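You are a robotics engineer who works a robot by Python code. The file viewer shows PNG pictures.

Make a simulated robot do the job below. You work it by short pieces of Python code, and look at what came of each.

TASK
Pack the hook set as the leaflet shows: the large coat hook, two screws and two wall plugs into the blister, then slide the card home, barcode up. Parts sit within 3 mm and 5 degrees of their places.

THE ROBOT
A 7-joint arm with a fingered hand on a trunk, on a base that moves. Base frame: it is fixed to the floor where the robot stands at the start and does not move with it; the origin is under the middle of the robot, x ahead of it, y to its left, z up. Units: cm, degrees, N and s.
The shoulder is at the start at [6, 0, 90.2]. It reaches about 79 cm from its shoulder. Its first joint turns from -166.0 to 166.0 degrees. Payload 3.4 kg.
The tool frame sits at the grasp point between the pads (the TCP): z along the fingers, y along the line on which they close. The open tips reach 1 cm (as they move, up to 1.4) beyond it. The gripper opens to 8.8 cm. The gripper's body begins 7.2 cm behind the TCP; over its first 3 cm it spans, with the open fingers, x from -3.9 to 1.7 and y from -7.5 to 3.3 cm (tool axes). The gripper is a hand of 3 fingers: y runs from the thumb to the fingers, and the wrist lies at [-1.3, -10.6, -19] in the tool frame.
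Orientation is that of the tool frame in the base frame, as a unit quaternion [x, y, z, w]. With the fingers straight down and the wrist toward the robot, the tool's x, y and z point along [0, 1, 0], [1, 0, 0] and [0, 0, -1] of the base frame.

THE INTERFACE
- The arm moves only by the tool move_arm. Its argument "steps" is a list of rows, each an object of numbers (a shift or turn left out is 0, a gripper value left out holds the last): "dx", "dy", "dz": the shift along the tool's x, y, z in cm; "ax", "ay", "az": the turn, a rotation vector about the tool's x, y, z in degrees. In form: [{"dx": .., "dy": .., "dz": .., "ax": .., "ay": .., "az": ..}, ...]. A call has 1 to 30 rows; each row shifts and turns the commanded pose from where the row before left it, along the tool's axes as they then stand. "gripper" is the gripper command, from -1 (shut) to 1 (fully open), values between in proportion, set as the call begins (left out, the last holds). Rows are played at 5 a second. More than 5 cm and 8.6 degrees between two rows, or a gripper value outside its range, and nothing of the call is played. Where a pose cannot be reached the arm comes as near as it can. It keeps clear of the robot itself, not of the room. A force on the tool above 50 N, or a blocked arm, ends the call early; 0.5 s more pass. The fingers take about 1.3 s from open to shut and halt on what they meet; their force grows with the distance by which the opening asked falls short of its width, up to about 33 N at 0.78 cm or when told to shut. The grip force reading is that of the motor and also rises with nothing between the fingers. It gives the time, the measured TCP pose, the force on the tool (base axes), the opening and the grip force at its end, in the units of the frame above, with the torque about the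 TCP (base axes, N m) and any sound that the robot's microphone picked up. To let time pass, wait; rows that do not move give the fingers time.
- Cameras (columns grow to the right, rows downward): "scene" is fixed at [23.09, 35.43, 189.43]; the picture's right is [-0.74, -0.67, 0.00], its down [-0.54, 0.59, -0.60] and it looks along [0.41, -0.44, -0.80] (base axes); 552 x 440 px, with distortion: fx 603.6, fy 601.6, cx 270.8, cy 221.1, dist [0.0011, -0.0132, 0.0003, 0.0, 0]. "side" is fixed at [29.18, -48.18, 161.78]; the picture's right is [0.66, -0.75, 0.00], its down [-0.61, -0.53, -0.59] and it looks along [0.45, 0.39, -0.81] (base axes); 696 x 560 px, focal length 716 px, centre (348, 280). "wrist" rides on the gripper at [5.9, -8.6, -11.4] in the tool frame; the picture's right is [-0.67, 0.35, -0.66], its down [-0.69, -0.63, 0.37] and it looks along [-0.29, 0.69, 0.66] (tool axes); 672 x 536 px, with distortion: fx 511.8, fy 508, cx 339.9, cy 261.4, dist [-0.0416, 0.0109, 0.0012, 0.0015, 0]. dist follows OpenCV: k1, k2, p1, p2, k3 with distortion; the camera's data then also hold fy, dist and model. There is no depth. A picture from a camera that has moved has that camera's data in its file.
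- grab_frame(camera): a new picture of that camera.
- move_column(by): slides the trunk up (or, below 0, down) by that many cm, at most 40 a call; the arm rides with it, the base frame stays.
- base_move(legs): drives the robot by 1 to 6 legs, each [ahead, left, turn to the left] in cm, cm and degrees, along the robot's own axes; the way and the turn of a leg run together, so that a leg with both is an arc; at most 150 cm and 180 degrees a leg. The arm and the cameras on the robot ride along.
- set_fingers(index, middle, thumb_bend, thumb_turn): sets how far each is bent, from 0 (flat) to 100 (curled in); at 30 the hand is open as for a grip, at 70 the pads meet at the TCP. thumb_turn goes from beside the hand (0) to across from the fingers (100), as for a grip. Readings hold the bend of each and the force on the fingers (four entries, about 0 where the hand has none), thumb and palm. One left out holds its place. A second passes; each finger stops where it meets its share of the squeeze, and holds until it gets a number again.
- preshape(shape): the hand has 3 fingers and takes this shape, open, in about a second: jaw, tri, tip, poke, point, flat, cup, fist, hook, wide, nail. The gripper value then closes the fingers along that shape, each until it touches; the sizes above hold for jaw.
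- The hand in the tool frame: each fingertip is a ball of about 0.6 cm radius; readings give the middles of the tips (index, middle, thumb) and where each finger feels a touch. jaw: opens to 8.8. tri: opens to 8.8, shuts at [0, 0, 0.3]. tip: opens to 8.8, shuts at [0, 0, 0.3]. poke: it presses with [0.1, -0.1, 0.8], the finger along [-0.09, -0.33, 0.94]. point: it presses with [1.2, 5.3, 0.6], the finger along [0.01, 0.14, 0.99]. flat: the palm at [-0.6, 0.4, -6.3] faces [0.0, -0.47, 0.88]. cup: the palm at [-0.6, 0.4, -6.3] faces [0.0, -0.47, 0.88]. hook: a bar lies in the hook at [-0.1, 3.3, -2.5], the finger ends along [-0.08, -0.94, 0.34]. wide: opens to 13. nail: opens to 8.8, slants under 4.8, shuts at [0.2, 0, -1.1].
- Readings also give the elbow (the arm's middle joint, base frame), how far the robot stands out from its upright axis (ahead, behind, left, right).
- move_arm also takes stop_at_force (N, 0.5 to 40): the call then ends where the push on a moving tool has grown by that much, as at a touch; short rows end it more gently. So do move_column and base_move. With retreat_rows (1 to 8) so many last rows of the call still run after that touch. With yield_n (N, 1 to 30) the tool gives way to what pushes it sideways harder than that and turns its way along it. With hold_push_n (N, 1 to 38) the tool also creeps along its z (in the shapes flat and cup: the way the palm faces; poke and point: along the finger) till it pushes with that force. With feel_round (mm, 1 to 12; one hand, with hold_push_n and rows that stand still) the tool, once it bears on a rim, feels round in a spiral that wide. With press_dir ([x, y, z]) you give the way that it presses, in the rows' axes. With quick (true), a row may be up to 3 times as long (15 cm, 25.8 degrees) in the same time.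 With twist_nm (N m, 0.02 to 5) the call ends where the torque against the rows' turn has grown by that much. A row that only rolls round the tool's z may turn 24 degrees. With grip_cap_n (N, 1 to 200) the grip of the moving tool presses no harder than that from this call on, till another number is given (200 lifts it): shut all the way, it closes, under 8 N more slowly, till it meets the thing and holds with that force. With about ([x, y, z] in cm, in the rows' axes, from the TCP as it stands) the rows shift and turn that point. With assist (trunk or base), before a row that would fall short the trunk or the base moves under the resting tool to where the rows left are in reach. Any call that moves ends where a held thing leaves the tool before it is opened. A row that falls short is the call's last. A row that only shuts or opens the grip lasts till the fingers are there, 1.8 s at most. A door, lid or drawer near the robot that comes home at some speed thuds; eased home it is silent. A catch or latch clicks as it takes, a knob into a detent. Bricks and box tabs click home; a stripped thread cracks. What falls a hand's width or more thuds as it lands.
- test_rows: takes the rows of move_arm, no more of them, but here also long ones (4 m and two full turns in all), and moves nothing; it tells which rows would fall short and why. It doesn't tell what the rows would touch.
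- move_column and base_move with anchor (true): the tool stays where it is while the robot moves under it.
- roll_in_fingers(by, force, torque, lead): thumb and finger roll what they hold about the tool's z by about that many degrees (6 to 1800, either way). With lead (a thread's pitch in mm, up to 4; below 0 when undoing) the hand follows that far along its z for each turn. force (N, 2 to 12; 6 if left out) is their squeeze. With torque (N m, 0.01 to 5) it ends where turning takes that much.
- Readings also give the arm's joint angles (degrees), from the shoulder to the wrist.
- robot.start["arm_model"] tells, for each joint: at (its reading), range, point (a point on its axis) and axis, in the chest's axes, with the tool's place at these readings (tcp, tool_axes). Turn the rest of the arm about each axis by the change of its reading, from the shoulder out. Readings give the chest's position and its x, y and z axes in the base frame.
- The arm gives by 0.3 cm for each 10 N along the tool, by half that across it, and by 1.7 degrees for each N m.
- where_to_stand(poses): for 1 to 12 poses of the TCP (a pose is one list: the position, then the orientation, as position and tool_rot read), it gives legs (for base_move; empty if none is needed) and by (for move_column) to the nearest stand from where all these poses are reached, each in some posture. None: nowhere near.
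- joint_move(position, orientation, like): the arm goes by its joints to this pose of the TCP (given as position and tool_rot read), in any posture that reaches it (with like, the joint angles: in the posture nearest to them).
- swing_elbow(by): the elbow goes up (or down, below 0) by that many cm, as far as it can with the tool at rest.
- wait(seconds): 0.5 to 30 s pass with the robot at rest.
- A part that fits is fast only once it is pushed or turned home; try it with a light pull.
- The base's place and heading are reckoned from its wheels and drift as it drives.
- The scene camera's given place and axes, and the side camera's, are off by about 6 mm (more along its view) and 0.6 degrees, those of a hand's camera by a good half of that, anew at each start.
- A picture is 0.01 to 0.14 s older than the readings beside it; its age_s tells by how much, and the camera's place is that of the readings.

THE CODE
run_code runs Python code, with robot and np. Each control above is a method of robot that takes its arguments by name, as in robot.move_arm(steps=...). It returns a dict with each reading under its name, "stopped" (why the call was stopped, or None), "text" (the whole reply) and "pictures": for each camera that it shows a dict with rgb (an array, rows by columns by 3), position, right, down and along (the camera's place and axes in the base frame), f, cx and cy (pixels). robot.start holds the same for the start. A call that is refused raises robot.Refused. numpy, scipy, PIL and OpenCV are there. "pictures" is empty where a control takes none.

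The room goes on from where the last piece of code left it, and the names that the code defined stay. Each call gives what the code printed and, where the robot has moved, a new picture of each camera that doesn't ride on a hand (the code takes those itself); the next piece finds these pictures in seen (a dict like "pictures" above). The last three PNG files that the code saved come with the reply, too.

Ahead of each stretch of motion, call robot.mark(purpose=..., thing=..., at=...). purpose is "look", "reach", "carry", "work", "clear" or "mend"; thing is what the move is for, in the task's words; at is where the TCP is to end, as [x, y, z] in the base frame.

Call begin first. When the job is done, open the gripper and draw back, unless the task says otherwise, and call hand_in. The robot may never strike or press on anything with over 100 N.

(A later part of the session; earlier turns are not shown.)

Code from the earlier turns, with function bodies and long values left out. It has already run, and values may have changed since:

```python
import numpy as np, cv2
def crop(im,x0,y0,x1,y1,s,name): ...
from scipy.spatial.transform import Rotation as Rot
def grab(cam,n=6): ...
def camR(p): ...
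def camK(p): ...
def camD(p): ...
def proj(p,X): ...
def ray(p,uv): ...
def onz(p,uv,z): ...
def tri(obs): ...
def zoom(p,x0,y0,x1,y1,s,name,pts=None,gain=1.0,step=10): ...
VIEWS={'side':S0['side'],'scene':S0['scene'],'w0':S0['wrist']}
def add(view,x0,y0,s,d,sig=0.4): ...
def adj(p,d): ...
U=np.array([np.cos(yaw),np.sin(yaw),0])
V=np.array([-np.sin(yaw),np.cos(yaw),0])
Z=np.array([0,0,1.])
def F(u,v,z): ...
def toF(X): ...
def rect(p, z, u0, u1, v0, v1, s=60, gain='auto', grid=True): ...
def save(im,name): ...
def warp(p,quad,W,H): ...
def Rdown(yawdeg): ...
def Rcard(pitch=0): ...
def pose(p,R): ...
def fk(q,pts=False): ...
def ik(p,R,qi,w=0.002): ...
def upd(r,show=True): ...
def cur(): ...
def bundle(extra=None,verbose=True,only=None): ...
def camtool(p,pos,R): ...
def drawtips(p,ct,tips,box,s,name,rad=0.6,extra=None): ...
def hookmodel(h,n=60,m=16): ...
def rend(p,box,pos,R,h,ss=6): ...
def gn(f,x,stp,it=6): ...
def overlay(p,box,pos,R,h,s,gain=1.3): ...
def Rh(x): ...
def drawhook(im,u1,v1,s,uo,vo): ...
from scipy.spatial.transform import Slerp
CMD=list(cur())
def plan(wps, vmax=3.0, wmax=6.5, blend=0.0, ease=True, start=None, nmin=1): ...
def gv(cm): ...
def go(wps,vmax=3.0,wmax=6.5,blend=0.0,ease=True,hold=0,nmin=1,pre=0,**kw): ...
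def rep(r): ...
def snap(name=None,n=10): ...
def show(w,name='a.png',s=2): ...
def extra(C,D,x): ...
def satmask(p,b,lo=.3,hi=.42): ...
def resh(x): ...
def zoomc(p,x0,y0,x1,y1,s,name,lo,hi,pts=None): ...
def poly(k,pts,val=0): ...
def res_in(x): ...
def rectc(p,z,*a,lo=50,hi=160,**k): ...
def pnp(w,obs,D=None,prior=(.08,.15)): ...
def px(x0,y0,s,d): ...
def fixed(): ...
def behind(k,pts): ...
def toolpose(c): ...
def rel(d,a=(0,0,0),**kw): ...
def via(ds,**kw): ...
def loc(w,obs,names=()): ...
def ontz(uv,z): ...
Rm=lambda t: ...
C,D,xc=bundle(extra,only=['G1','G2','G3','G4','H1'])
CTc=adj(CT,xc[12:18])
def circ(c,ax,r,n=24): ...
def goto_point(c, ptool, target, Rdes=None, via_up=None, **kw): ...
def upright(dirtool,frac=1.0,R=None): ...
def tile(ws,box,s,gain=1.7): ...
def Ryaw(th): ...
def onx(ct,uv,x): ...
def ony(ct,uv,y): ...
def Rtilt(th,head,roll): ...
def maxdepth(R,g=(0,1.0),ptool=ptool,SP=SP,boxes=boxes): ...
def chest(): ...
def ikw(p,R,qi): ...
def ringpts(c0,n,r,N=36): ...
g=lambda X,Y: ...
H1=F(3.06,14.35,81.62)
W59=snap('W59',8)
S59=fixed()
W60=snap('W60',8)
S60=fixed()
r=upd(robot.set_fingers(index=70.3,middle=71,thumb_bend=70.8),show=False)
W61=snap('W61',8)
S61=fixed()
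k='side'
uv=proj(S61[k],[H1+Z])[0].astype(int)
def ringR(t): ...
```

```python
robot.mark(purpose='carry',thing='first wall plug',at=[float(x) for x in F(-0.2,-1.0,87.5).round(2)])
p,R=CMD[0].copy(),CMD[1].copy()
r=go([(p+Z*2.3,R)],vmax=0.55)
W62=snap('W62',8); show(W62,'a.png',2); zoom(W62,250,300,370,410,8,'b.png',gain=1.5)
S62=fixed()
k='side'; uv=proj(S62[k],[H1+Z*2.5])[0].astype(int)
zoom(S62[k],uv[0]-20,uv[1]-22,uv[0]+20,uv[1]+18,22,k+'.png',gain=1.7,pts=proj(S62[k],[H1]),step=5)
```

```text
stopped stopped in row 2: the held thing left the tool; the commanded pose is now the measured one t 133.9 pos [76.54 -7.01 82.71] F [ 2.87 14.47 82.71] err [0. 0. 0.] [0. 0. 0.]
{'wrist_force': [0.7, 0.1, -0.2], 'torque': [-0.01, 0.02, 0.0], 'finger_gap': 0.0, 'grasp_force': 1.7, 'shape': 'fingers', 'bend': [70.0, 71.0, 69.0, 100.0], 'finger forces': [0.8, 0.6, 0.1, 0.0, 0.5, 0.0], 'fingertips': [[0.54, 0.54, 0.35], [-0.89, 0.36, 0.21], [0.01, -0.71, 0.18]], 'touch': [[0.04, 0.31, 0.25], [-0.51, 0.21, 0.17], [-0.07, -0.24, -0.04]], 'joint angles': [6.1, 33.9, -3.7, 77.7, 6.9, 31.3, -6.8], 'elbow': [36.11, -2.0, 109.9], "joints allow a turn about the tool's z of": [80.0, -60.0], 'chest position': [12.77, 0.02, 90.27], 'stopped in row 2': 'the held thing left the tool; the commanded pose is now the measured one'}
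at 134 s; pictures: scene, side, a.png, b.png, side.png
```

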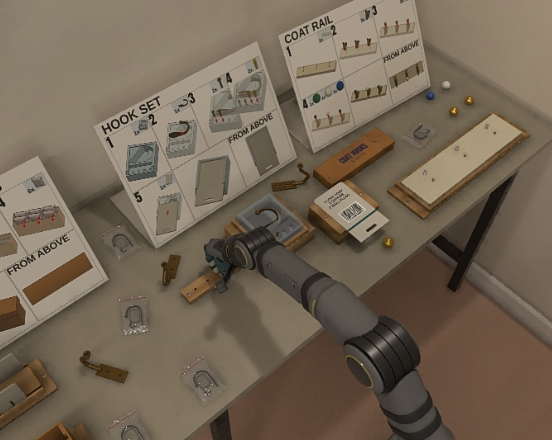

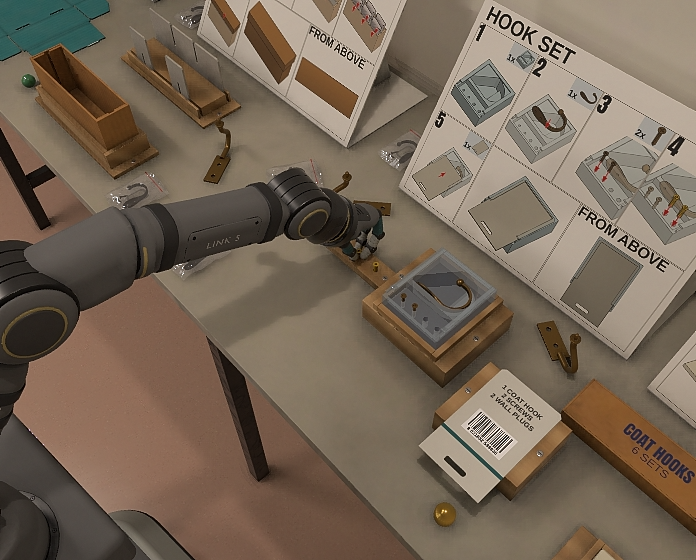

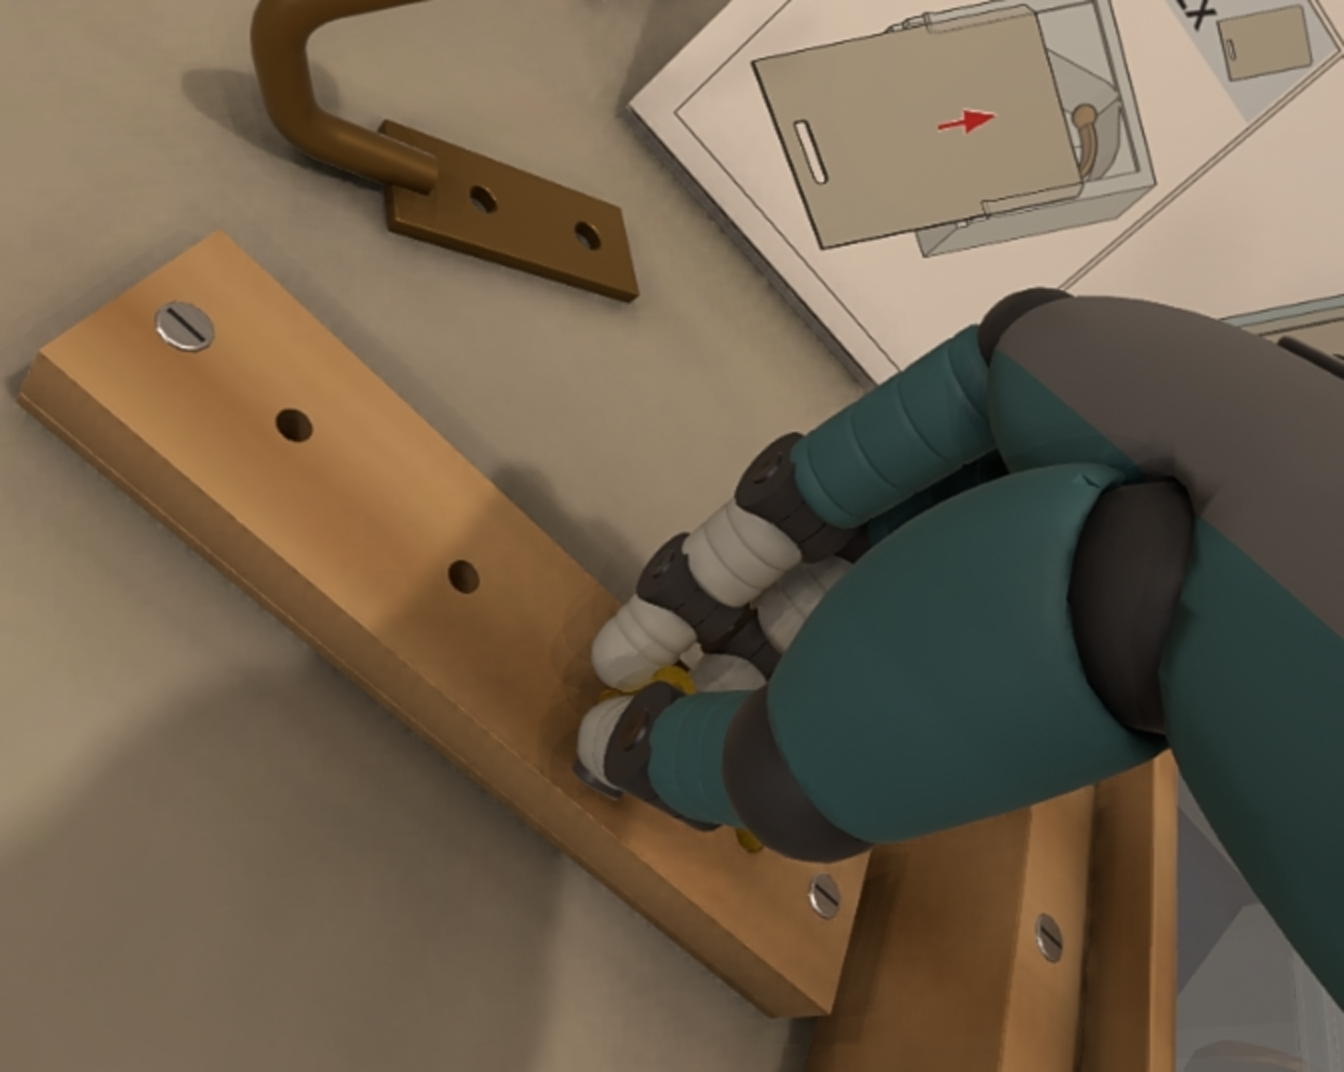

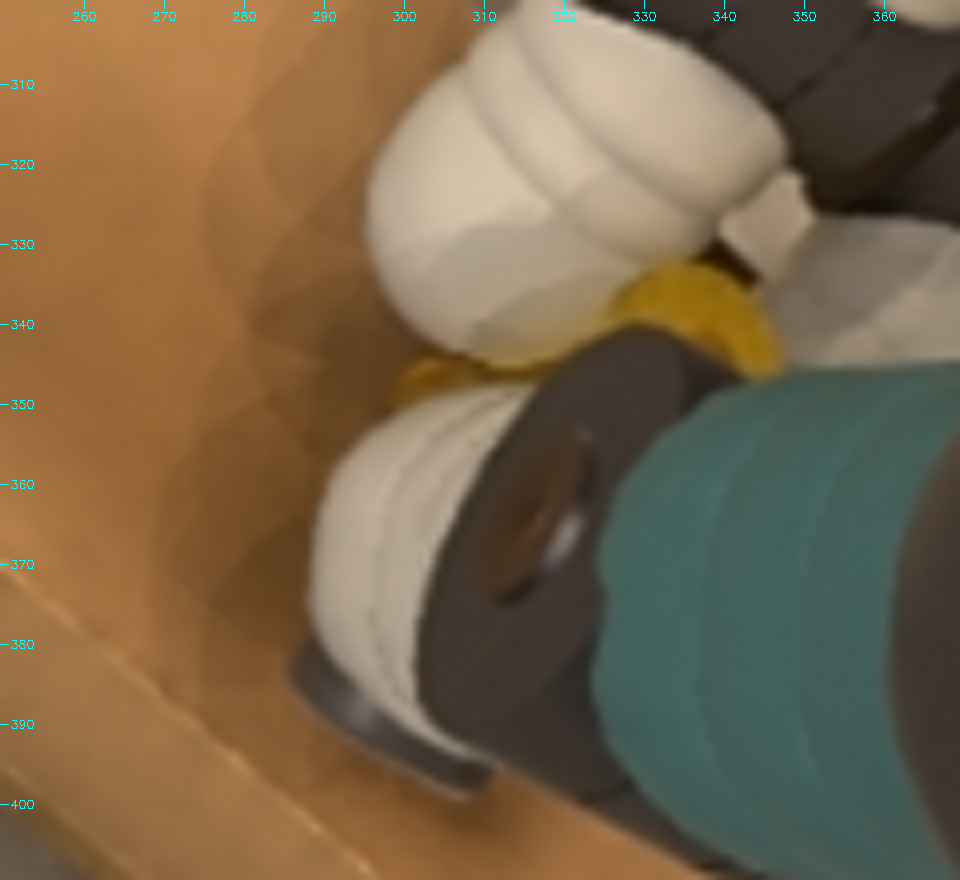

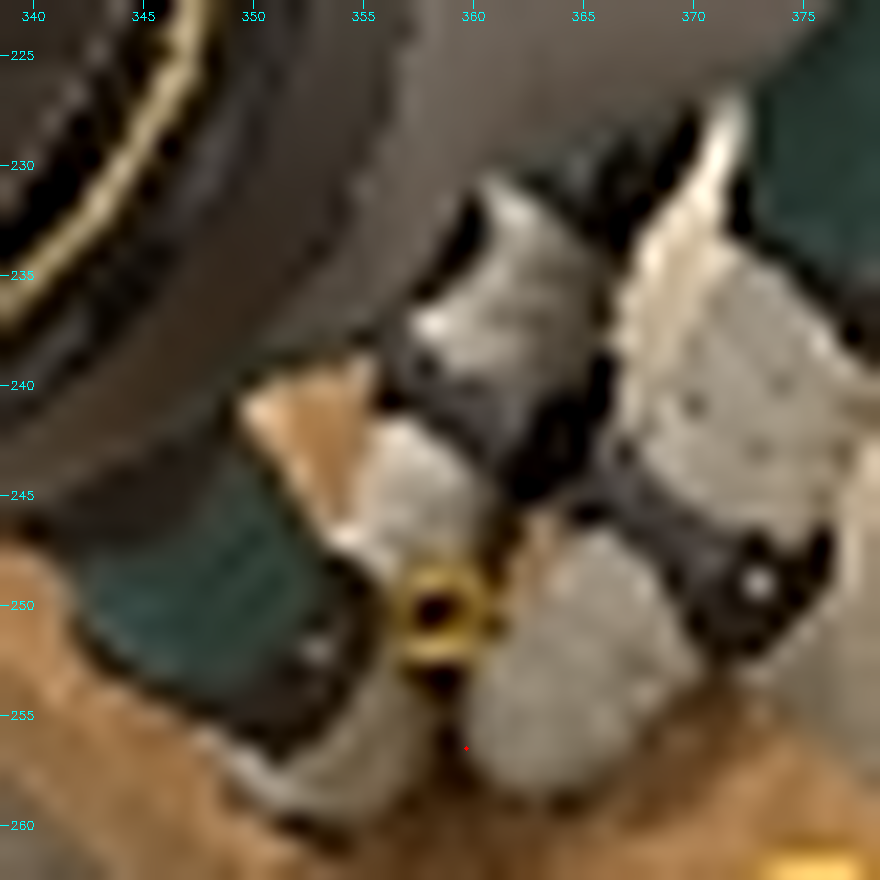

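```python
CMD[:]=cur(); p,R=CMD[0].copy(),CMD[1].copy()
r=go([(p+Z*2.3,R)],vmax=0.55)
W62=snap('W62',8); show(W62,'a.png',2); zoom(W62,250,300,370,410,8,'b.png',gain=1.5)
S62=fixed()
k='side'; uv=proj(S62[k],[H1+Z*2.5])[0].astype(int)
zoom(S62[k],uv[0]-20,uv[1]-22,uv[0]+20,uv[1]+18,22,k+'.png',gain=1.7,pts=proj(S62[k],[H1]),step=5)
```

```text
stopped None t 135.7 pos [76.48 -6.82 84.97] F [ 2.79 14.65 84.97] err [-0.06  0.19 -0.04] [0. 0. 0.]
{'wrist_force': [-0.6, 0.2, -0.3], 'torque': [-0.03, 0.01, 0.0], 'finger_gap': 0.0, 'grasp_force': 1.5, 'shape': 'fingers', 'bend': [70.0, 71.0, 70.0, 100.0], 'finger forces': [1.0, 0.6, 0.0, 0.0, 0.9, 0.0], 'fingertips': [[0.54, 0.54, 0.35], [-0.89, 0.36, 0.21], [-0.01, -0.62, 0.24]], 'touch': [[0.03, 0.25, 0.18], [-0.49, 0.25, 0.19], [-0.09, -0.1, 0.0]], 'joint angles': [6.0, 32.4, -4.0, 75.7, 6.6, 34.8, -6.4], 'elbow': [35.5, -1.97, 110.67], "joints allow a turn about the tool's z of": [80.0, -60.0], 'chest position': [12.76, 0.02, 90.27]}
at 136 s; pictures: scene, side, a.png, b.png, side.png
```

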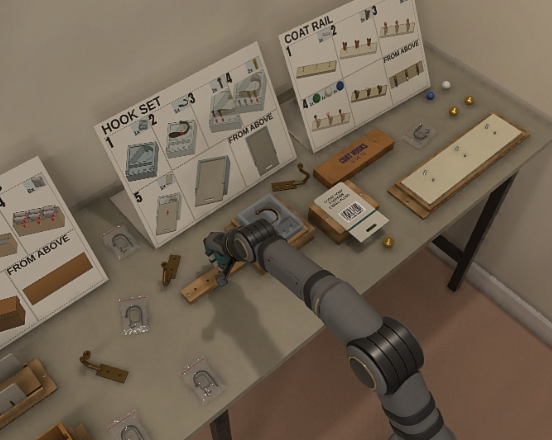

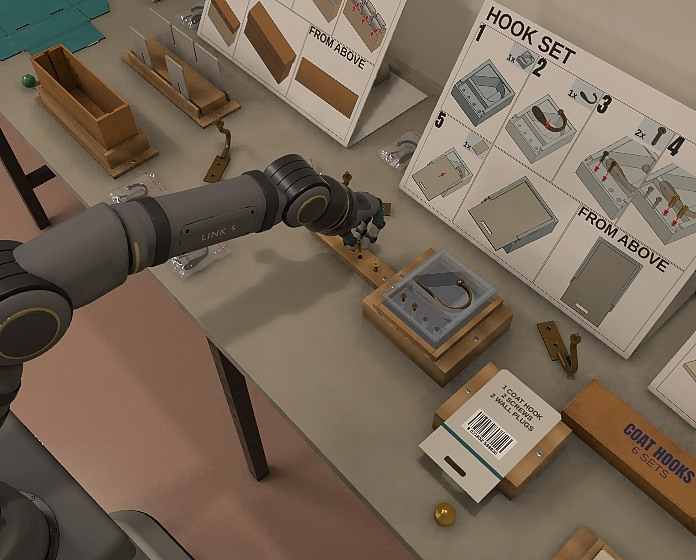

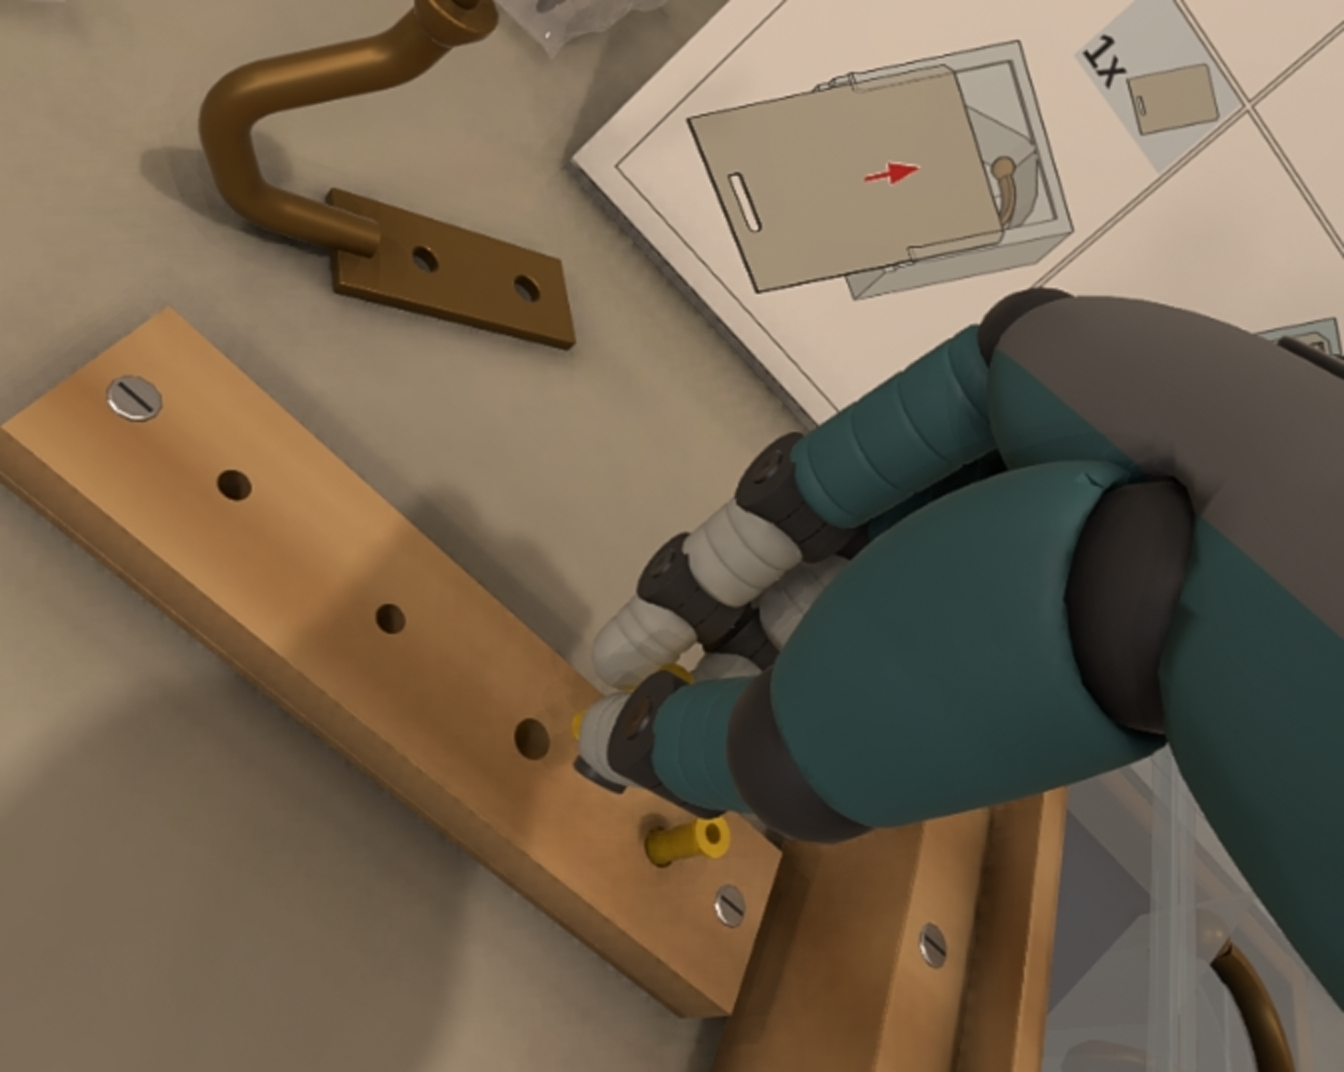

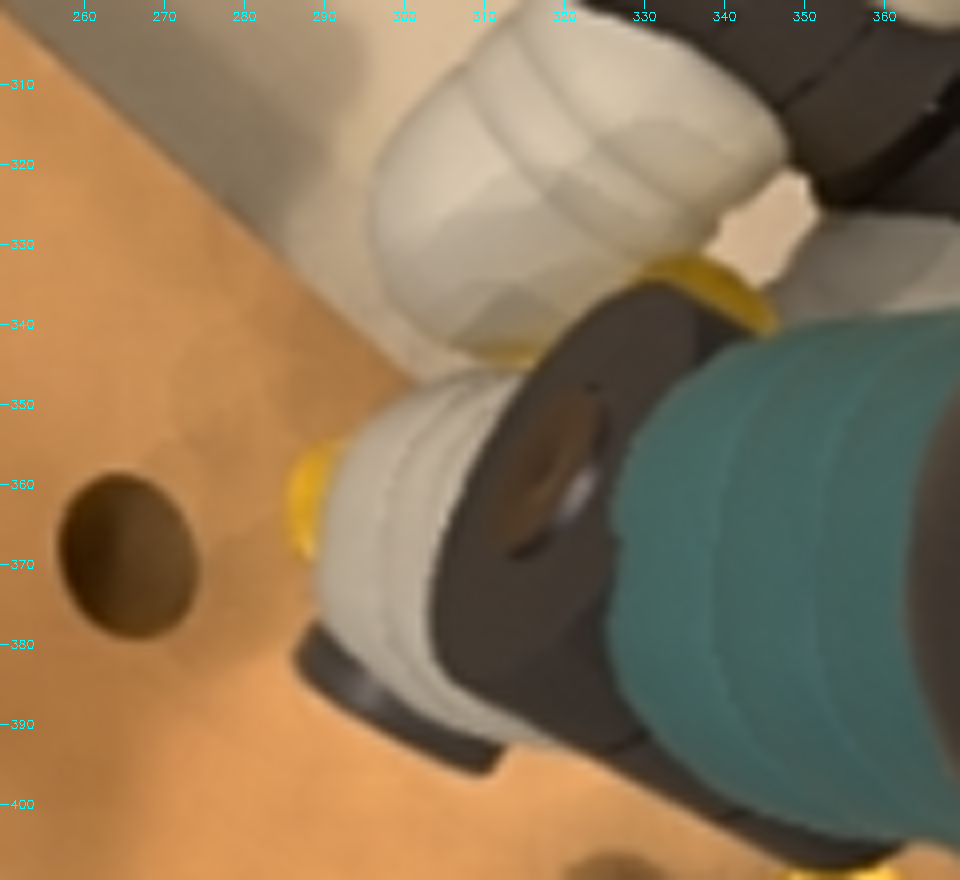

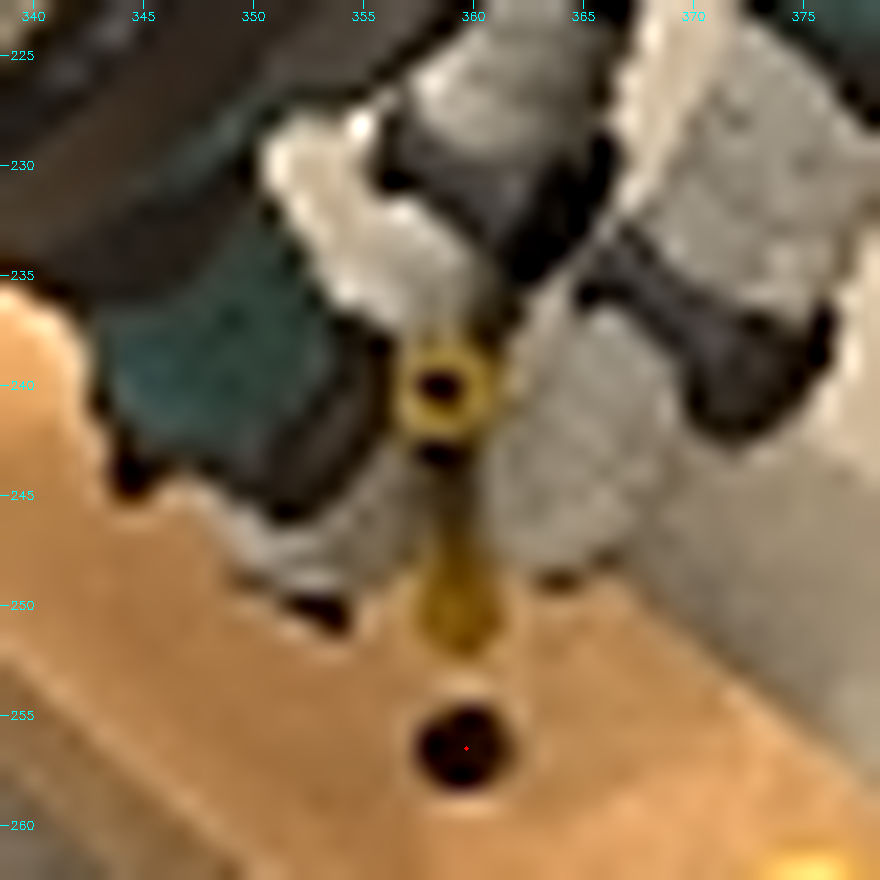

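```python
obs=px(0,0,2,dict(hA=(133,398),hfl=(168,307),q1=(234,484),q2=(390,619),hB=(730,905),bL=(932,944),p2=(713,835)))
c62=loc(W62,obs); pv,Rv=c62['tool']
D['h1']=onz(c62,px(250,300,8,dict(a=(129,556)))['a'],81.62); print('h1',toF(D['h1']).round(2))
Tp,e=tri([(c62,(336.5,343.0)),(S62['side'],(358.5,240.0))]); print('top',(Rv.T@(Tp-pv)).round(2),e)
ims=[]
for k in VIEWS:
    w=VIEWS[k]
    if 'f32' not in w or k in('side','scene'): continue
    im=w['f32']; m=(im[...,0]>110)&(im[...,2]<0.35*im[...,0])&(im[...,1]>0.62*im[...,0]); m[:, :420]=False; m[330:]=False
    if m.sum()>40:
        ys,xs=np.nonzero(m); print(k,m.sum(),xs.min(),xs.max(),ys.min(),ys.max())
```

```text
pnp [ 0.01 -0.04 -0.03 -0.03 -0.06 -0.02] [ 0.4 -0.   0.  -0.2 -0.5  0.6  0.   0.1 -0.4 -0.4  1.1  0.7 -0.1 -0.5]
vision tool [ 2.7  14.42 85.05] [-0.35  0.35  0.5 ] read [ 2.79 14.65 84.97]
h1 [ 3.05 14.37 81.62]
top [-0.04  0.14 -0.42] [array([-0.1,  0.1]), array([ 0., -0.])]
W37 101 445 498 47 130
W38 95 486 520 64 140
W39 67 502 526 84 141
W40 49 503 525 85 140
W50 54 657 671 147 175
at 136 s; pictures: none, as the robot has not moved
```

```python
Bp,e=tri([(c62,(292.8,362.0)),(S62['side'],(359.4,250.7))]); Bt=Rv.T@(Bp-pv); Tt=Rv.T@(Tp-pv); print('bottom',Bt.round(2),e,np.linalg.norm(Bt-Tt),((Bt-Tt)/np.linalg.norm(Bt-Tt)).round(3))
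W62b=snap(None,25)
nd=(Bt-Tt)/np.linalg.norm(Bt-Tt)
zoomc(W62b,275,325,355,380,14,'a.png',60,200,pts=proj(CTc,ringpts(Bt,nd,0.28)+ringpts(Tt,nd,0.375)))
S62b={c:grab(c,25) for c in('side','scene')}
for k in S62b:
    for a in('position','right','down','along'): S62b[k][a]=C[k][a]
    uv=proj(S62b[k],[Bp+Z])[0].astype(int)
    zoom(S62b[k],uv[0]-12,uv[1]-13,uv[0]+12,uv[1]+13,36,k+'.png',gain=1.7,pts=proj(S62b[k],[pv+Rv@x for x in ringpts(Bt,nd,0.28,16)+ringpts(Tt,nd,0.375,16)]),step=5)
```

```text
bottom [-0.15  0.23  1.91] [array([-0.3,  0.5]), array([ 0.1, -0.1])] 2.3375563789755724 [-0.049  0.037  0.998]
at 136 s; pictures: a.png, side.png, scene.png
```

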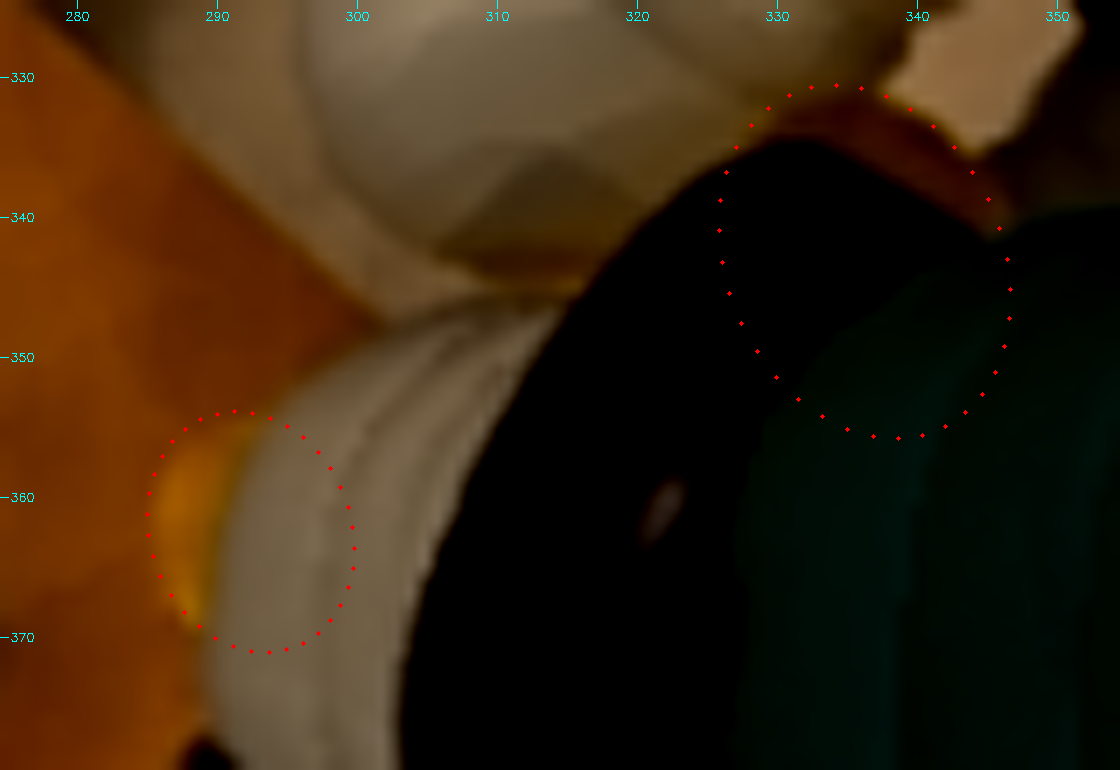

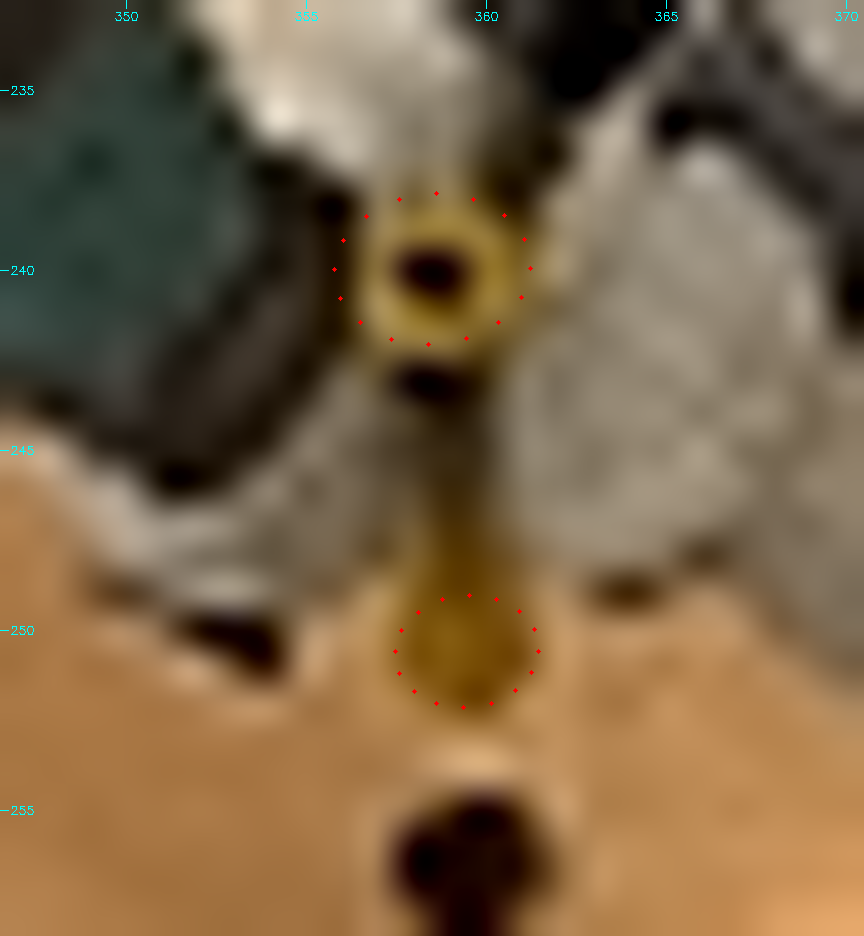

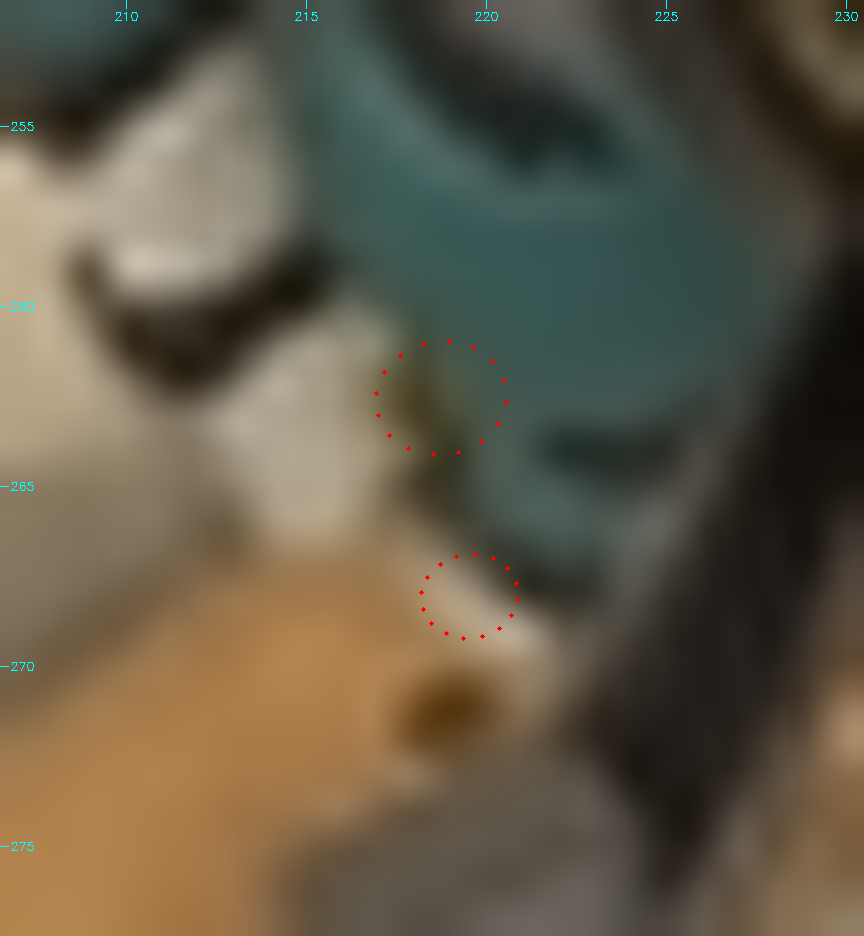

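```python
ptool=Bt+nd*0.1
Ri=upright(nd,1.0)
G3=F(-0.02,-0.99,85.89)
tgt=G3+Z*0.65-Ri@ptool+U*0.2
sl=Slerp([0,1],Rot.from_matrix([CMD[1],Ri]))
wps=[(F(2.3,11.5,89.0),sl(0.3).as_matrix()),(F(1.0,6.5,90.9),sl(0.65).as_matrix()),(tgt+Z*2.2+V*0.9,Ri),(tgt,Ri)]
rows,end,path=plan(wps,vmax=2.0,wmax=5,blend=1.1)
print(np.array([toF(x) for x in path]).round(1))
r=go(wps,vmax=2.0,wmax=5,blend=1.1)
W63=snap('W63',15); show(W63,'a.png',2); zoom(W63,250,320,350,410,10,'b.png',gain=1.5)
S63=fixed()
k='side'; uv=proj(S63[k],[G3+Z*1.5])[0].astype(int)
zoom(S63[k],uv[0]-20,uv[1]-22,uv[0]+20,uv[1]+18,22,k+'.png',gain=1.7,pts=proj(S63[k],[D['G3'],D['G4']]),step=5)
```

```text
[[ 2.8 14.  85.7]
 [ 2.6 13.1 86.9]
 [ 2.4 11.9 88.4]
 [ 2.  10.5 89.4]
 [ 1.6  8.9 90. ]
 [ 1.2  7.2 90.6]
 [ 0.8  5.4 90.9]
 [ 0.6  3.6 90.8]
 [ 0.3  1.8 90.8]
 [ 0.1  0.2 90.5]
 [ 0.  -0.6 89.3]
 [ 0.  -0.9 88.6]]
stopped None t 138.5 pos [ 72.08 -21.99  88.59] F [-2.000e-02 -8.900e-01  8.859e+01] err [-0.04  0.04  0.03] [-0.14  0.32  0.07]
{'wrist_force': [-0.2, 0.3, 0.5], 'torque': [-0.03, 0.0, 0.0], 'finger_gap': 0.0, 'grasp_force': 1.2, 'shape': 'fingers', 'bend': [70.0, 71.0, 70.0, 100.0], 'finger forces': [0.9, 0.8, 0.0, 0.1, 0.9, 0.0], 'fingertips': [[0.54, 0.54, 0.35], [-0.89, 0.36, 0.21], [-0.01, -0.62, 0.24]], 'touch': [[0.08, 0.48, 0.22], [-0.42, 0.31, 0.25], [-0.15, -0.12, 0.11]], 'joint angles': [28.6, 35.6, 0.7, 63.5, 18.6, 50.5, -29.5], 'elbow': [34.85, -8.66, 109.71], "joints allow a turn about the tool's z of": [80.0, -40.0], 'chest position': [12.76, -0.01, 90.27]}
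at 138 s; pictures: scene, side, a.png, b.png, side.png
```

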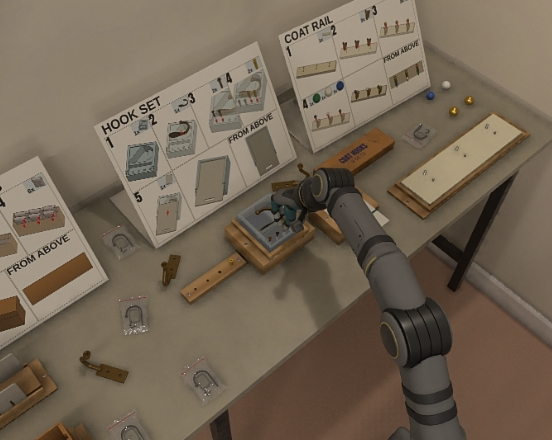

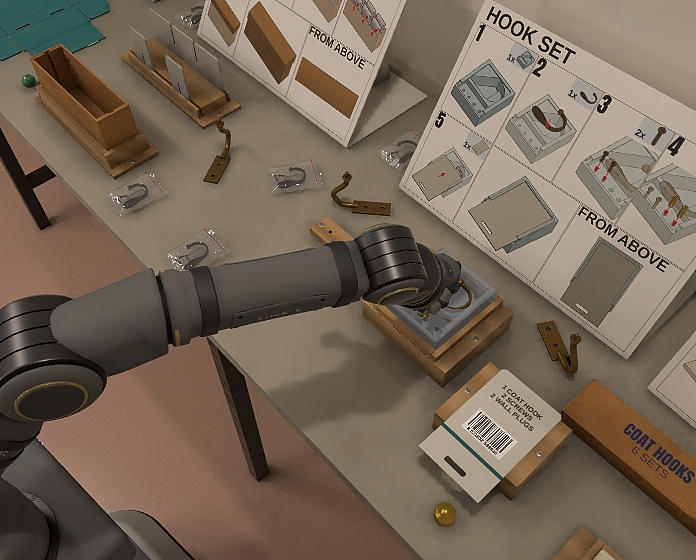

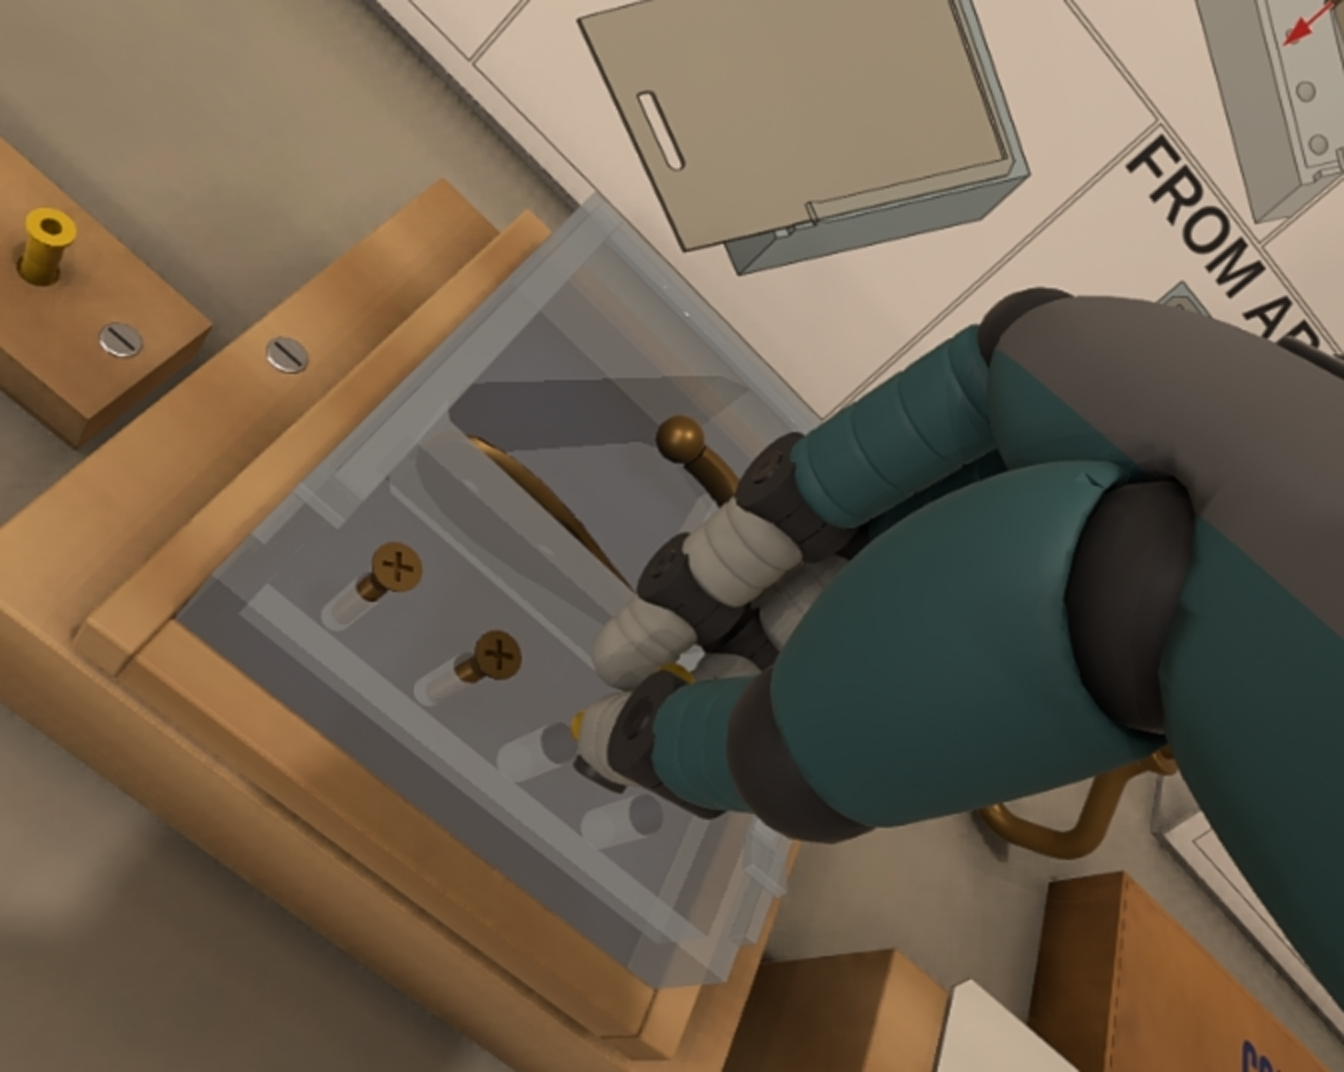

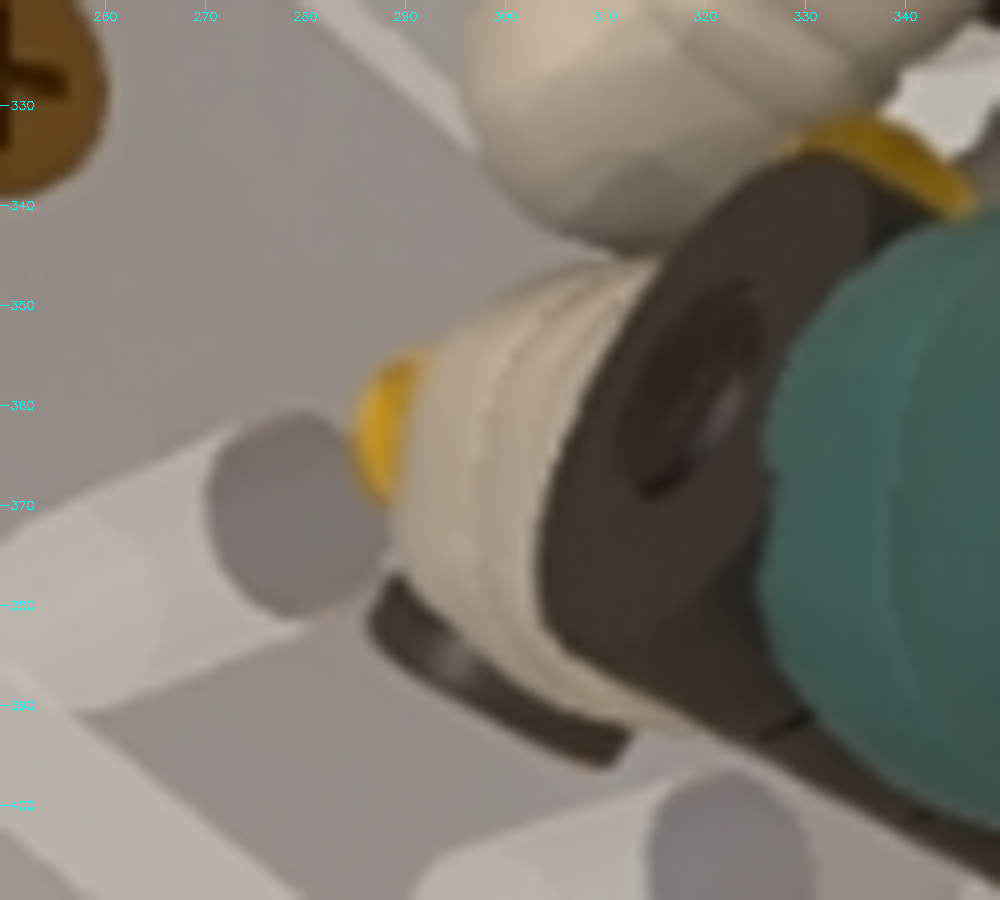

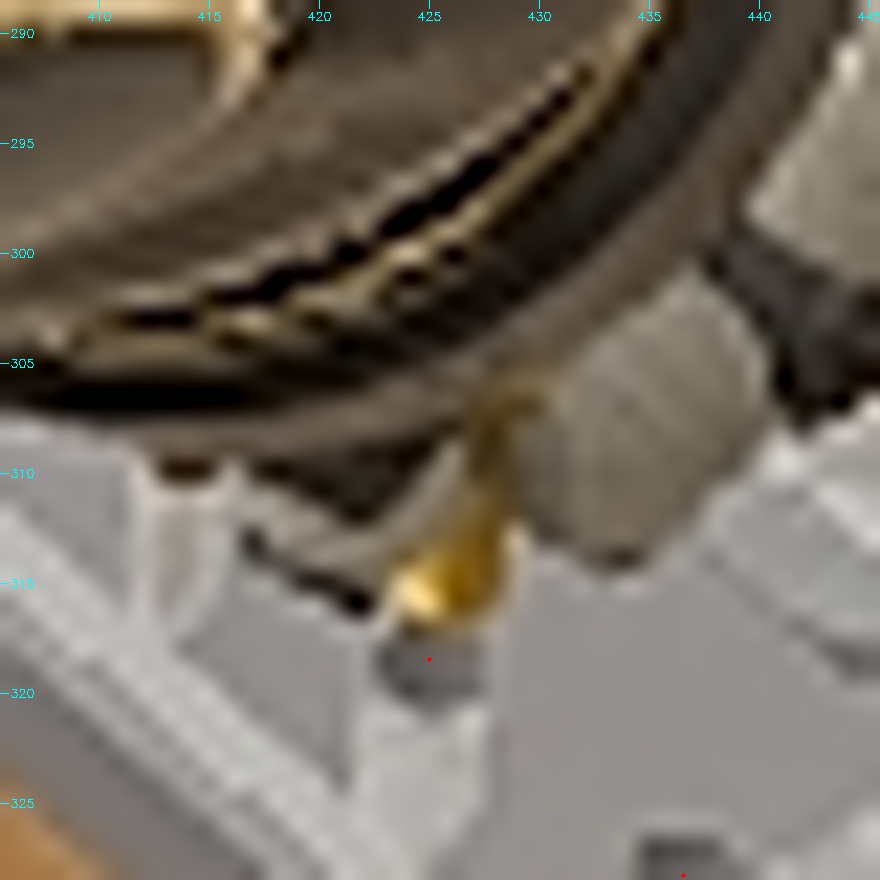

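```python
obs=px(0,0,2,dict(p2=(50,227),hB=(120,340),bL=(287,355),bfl=(441,178),G4=(645,813)))
obs.update(px(250,320,10,dict(G3=(297,515))))
c63=loc(W63,obs,['G3']); pv,Rv=c63['tool']
hole=onz(c63,obs['G3'],85.89); print('hole',toF(hole).round(2))
print('B pred',toF(pv+Rv@Bt).round(2),proj(c63,[pv+Rv@Bt]),proj(S63['side'],[pv+Rv@Bt]))
Bp,e=tri([(c63,(292.6,362.6)),(S63['side'],(425.6,315.1))]); print('B tri',toF(Bp).round(2),(Rv.T@(Bp-pv)).round(2),e)
zoom(S63['side'],415,305,435,325,45,'a.png',gain=1.7,pts=list(proj(S63['side'],[pv+Rv@x for x in ringpts(Bt,nd,0.28,16)]))+list(proj(S63['side'],[hole+0.355*(np.cos(a)*U+np.sin(a)*V) for a in np.linspace(0,6.28,17)])),step=5)
zoom(W63,262,345,312,390,20,'b.png',gain=1.5,pts=list(proj(c63,[pv+Rv@x for x in ringpts(Bt,nd,0.28,24)]))+list(proj(c63,[hole+0.355*(np.cos(a)*U+np.sin(a)*V) for a in np.linspace(0,6.28,25)])))
```

```text
pnp [-0.16 -0.08  0.03 -0.02 -0.1  -0.12] [-0.1 -0.   0.4  0.4 -0.2 -0.1  0.3 -0.1  0.1  0.3 -0.6 -0.5]
vision tool [-7.000e-02 -9.300e-01  8.856e+01] [2.23 2.76 0.02] read [-2.000e-02 -8.900e-01  8.859e+01]
   G3 [-0.19  0.15  2.67]
hole [-4.000e-02 -1.010e+00  8.589e+01]
B pred [ 8.000e-02 -9.900e-01  8.663e+01] [[292.49155007 362.45520302]] [[426.12258087 314.66759304]]
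B tri [ 3.000e-02 -9.900e-01  8.665e+01] [-0.15  0.17  1.9 ] [array([-0.7,  1.1]), array([ 0.2, -0.3])]
at 138 s; pictures: a.png, b.png
```

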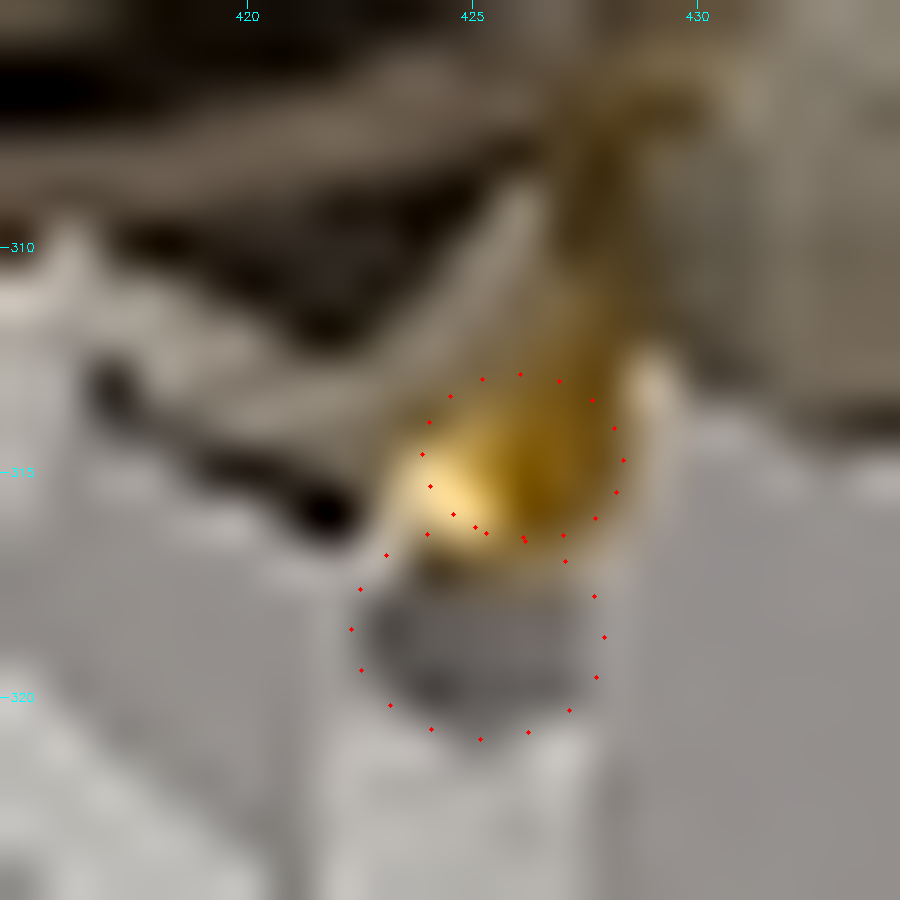

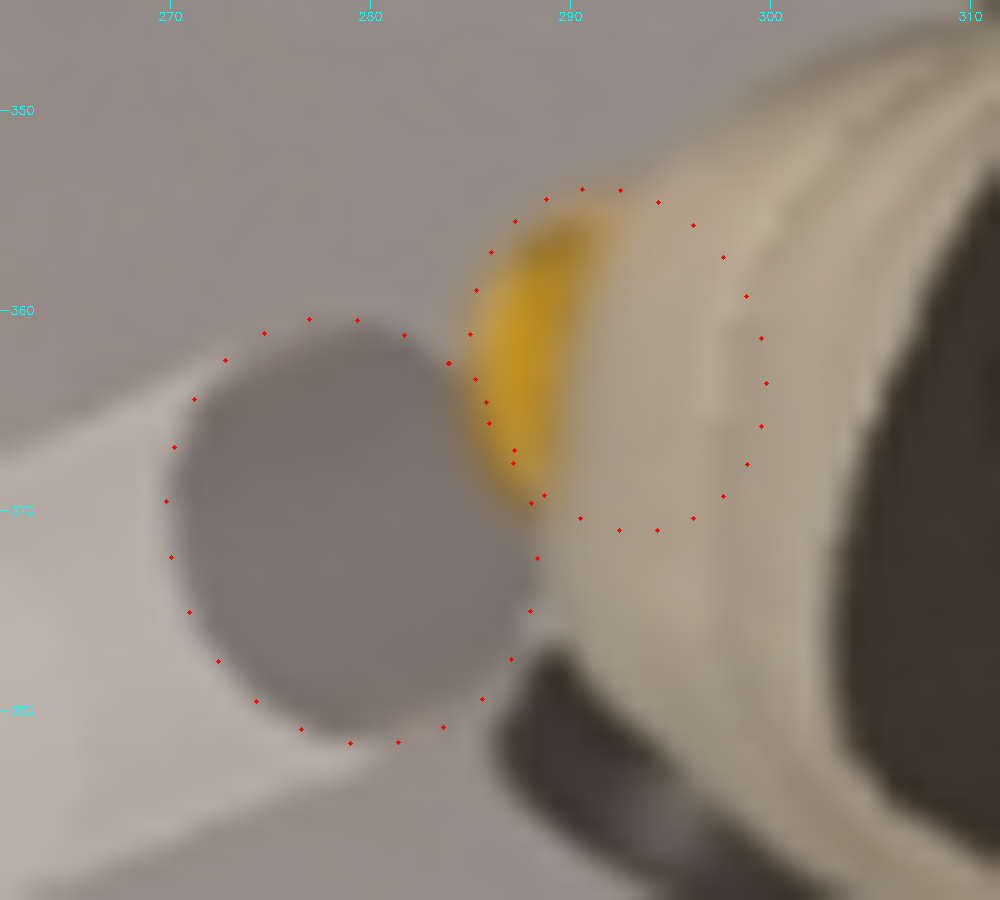

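```python
p,R=CMD[0].copy(),CMD[1].copy()
r=go([(p-U*0.05-Z*0.64,R)],vmax=0.22,ease=False)
W64=snap('W64',15); show(W64,'a.png',2)
S64=fixed()
zoom(W64,262,345,312,390,20,'b.png',gain=1.5)
zoom(S64['side'],415,305,435,325,45,'c.png',gain=1.7,pts=list(proj(S64['side'],[hole+0.355*(np.cos(a)*U+np.sin(a)*V) for a in np.linspace(0,6.28,17)])),step=5)
```

```text
stopped None t 139.4 pos [ 71.95 -22.08  87.86] F [-0.14 -0.99 87.86] err [-0.12 -0.05 -0.06] [-0.14  0.32  0.07]
{'wrist_force': [0.0, -0.2, 0.3], 'torque': [-0.01, -0.03, 0.03], 'finger_gap': 0.0, 'grasp_force': 0.6, 'shape': 'fingers', 'bend': [70.0, 71.0, 70.0, 100.0], 'finger forces': [1.0, 0.6, 0.0, 0.0, 0.8, 0.0], 'fingertips': [[0.54, 0.54, 0.35], [-0.89, 0.36, 0.21], [-0.01, -0.62, 0.24]], 'touch': [[0.08, 0.35, 0.17], [-0.5, 0.33, 0.22], [-0.09, -0.11, 0.11]], 'joint angles': [28.8, 35.5, 0.8, 64.8, 18.9, 49.4, -30.1], 'elbow': [34.32, -8.49, 109.56], "joints allow a turn about the tool's z of": [80.0, -40.0], 'chest position': [12.76, -0.01, 90.27]}
at 139 s; pictures: scene, side, a.png, b.png, c.png
```

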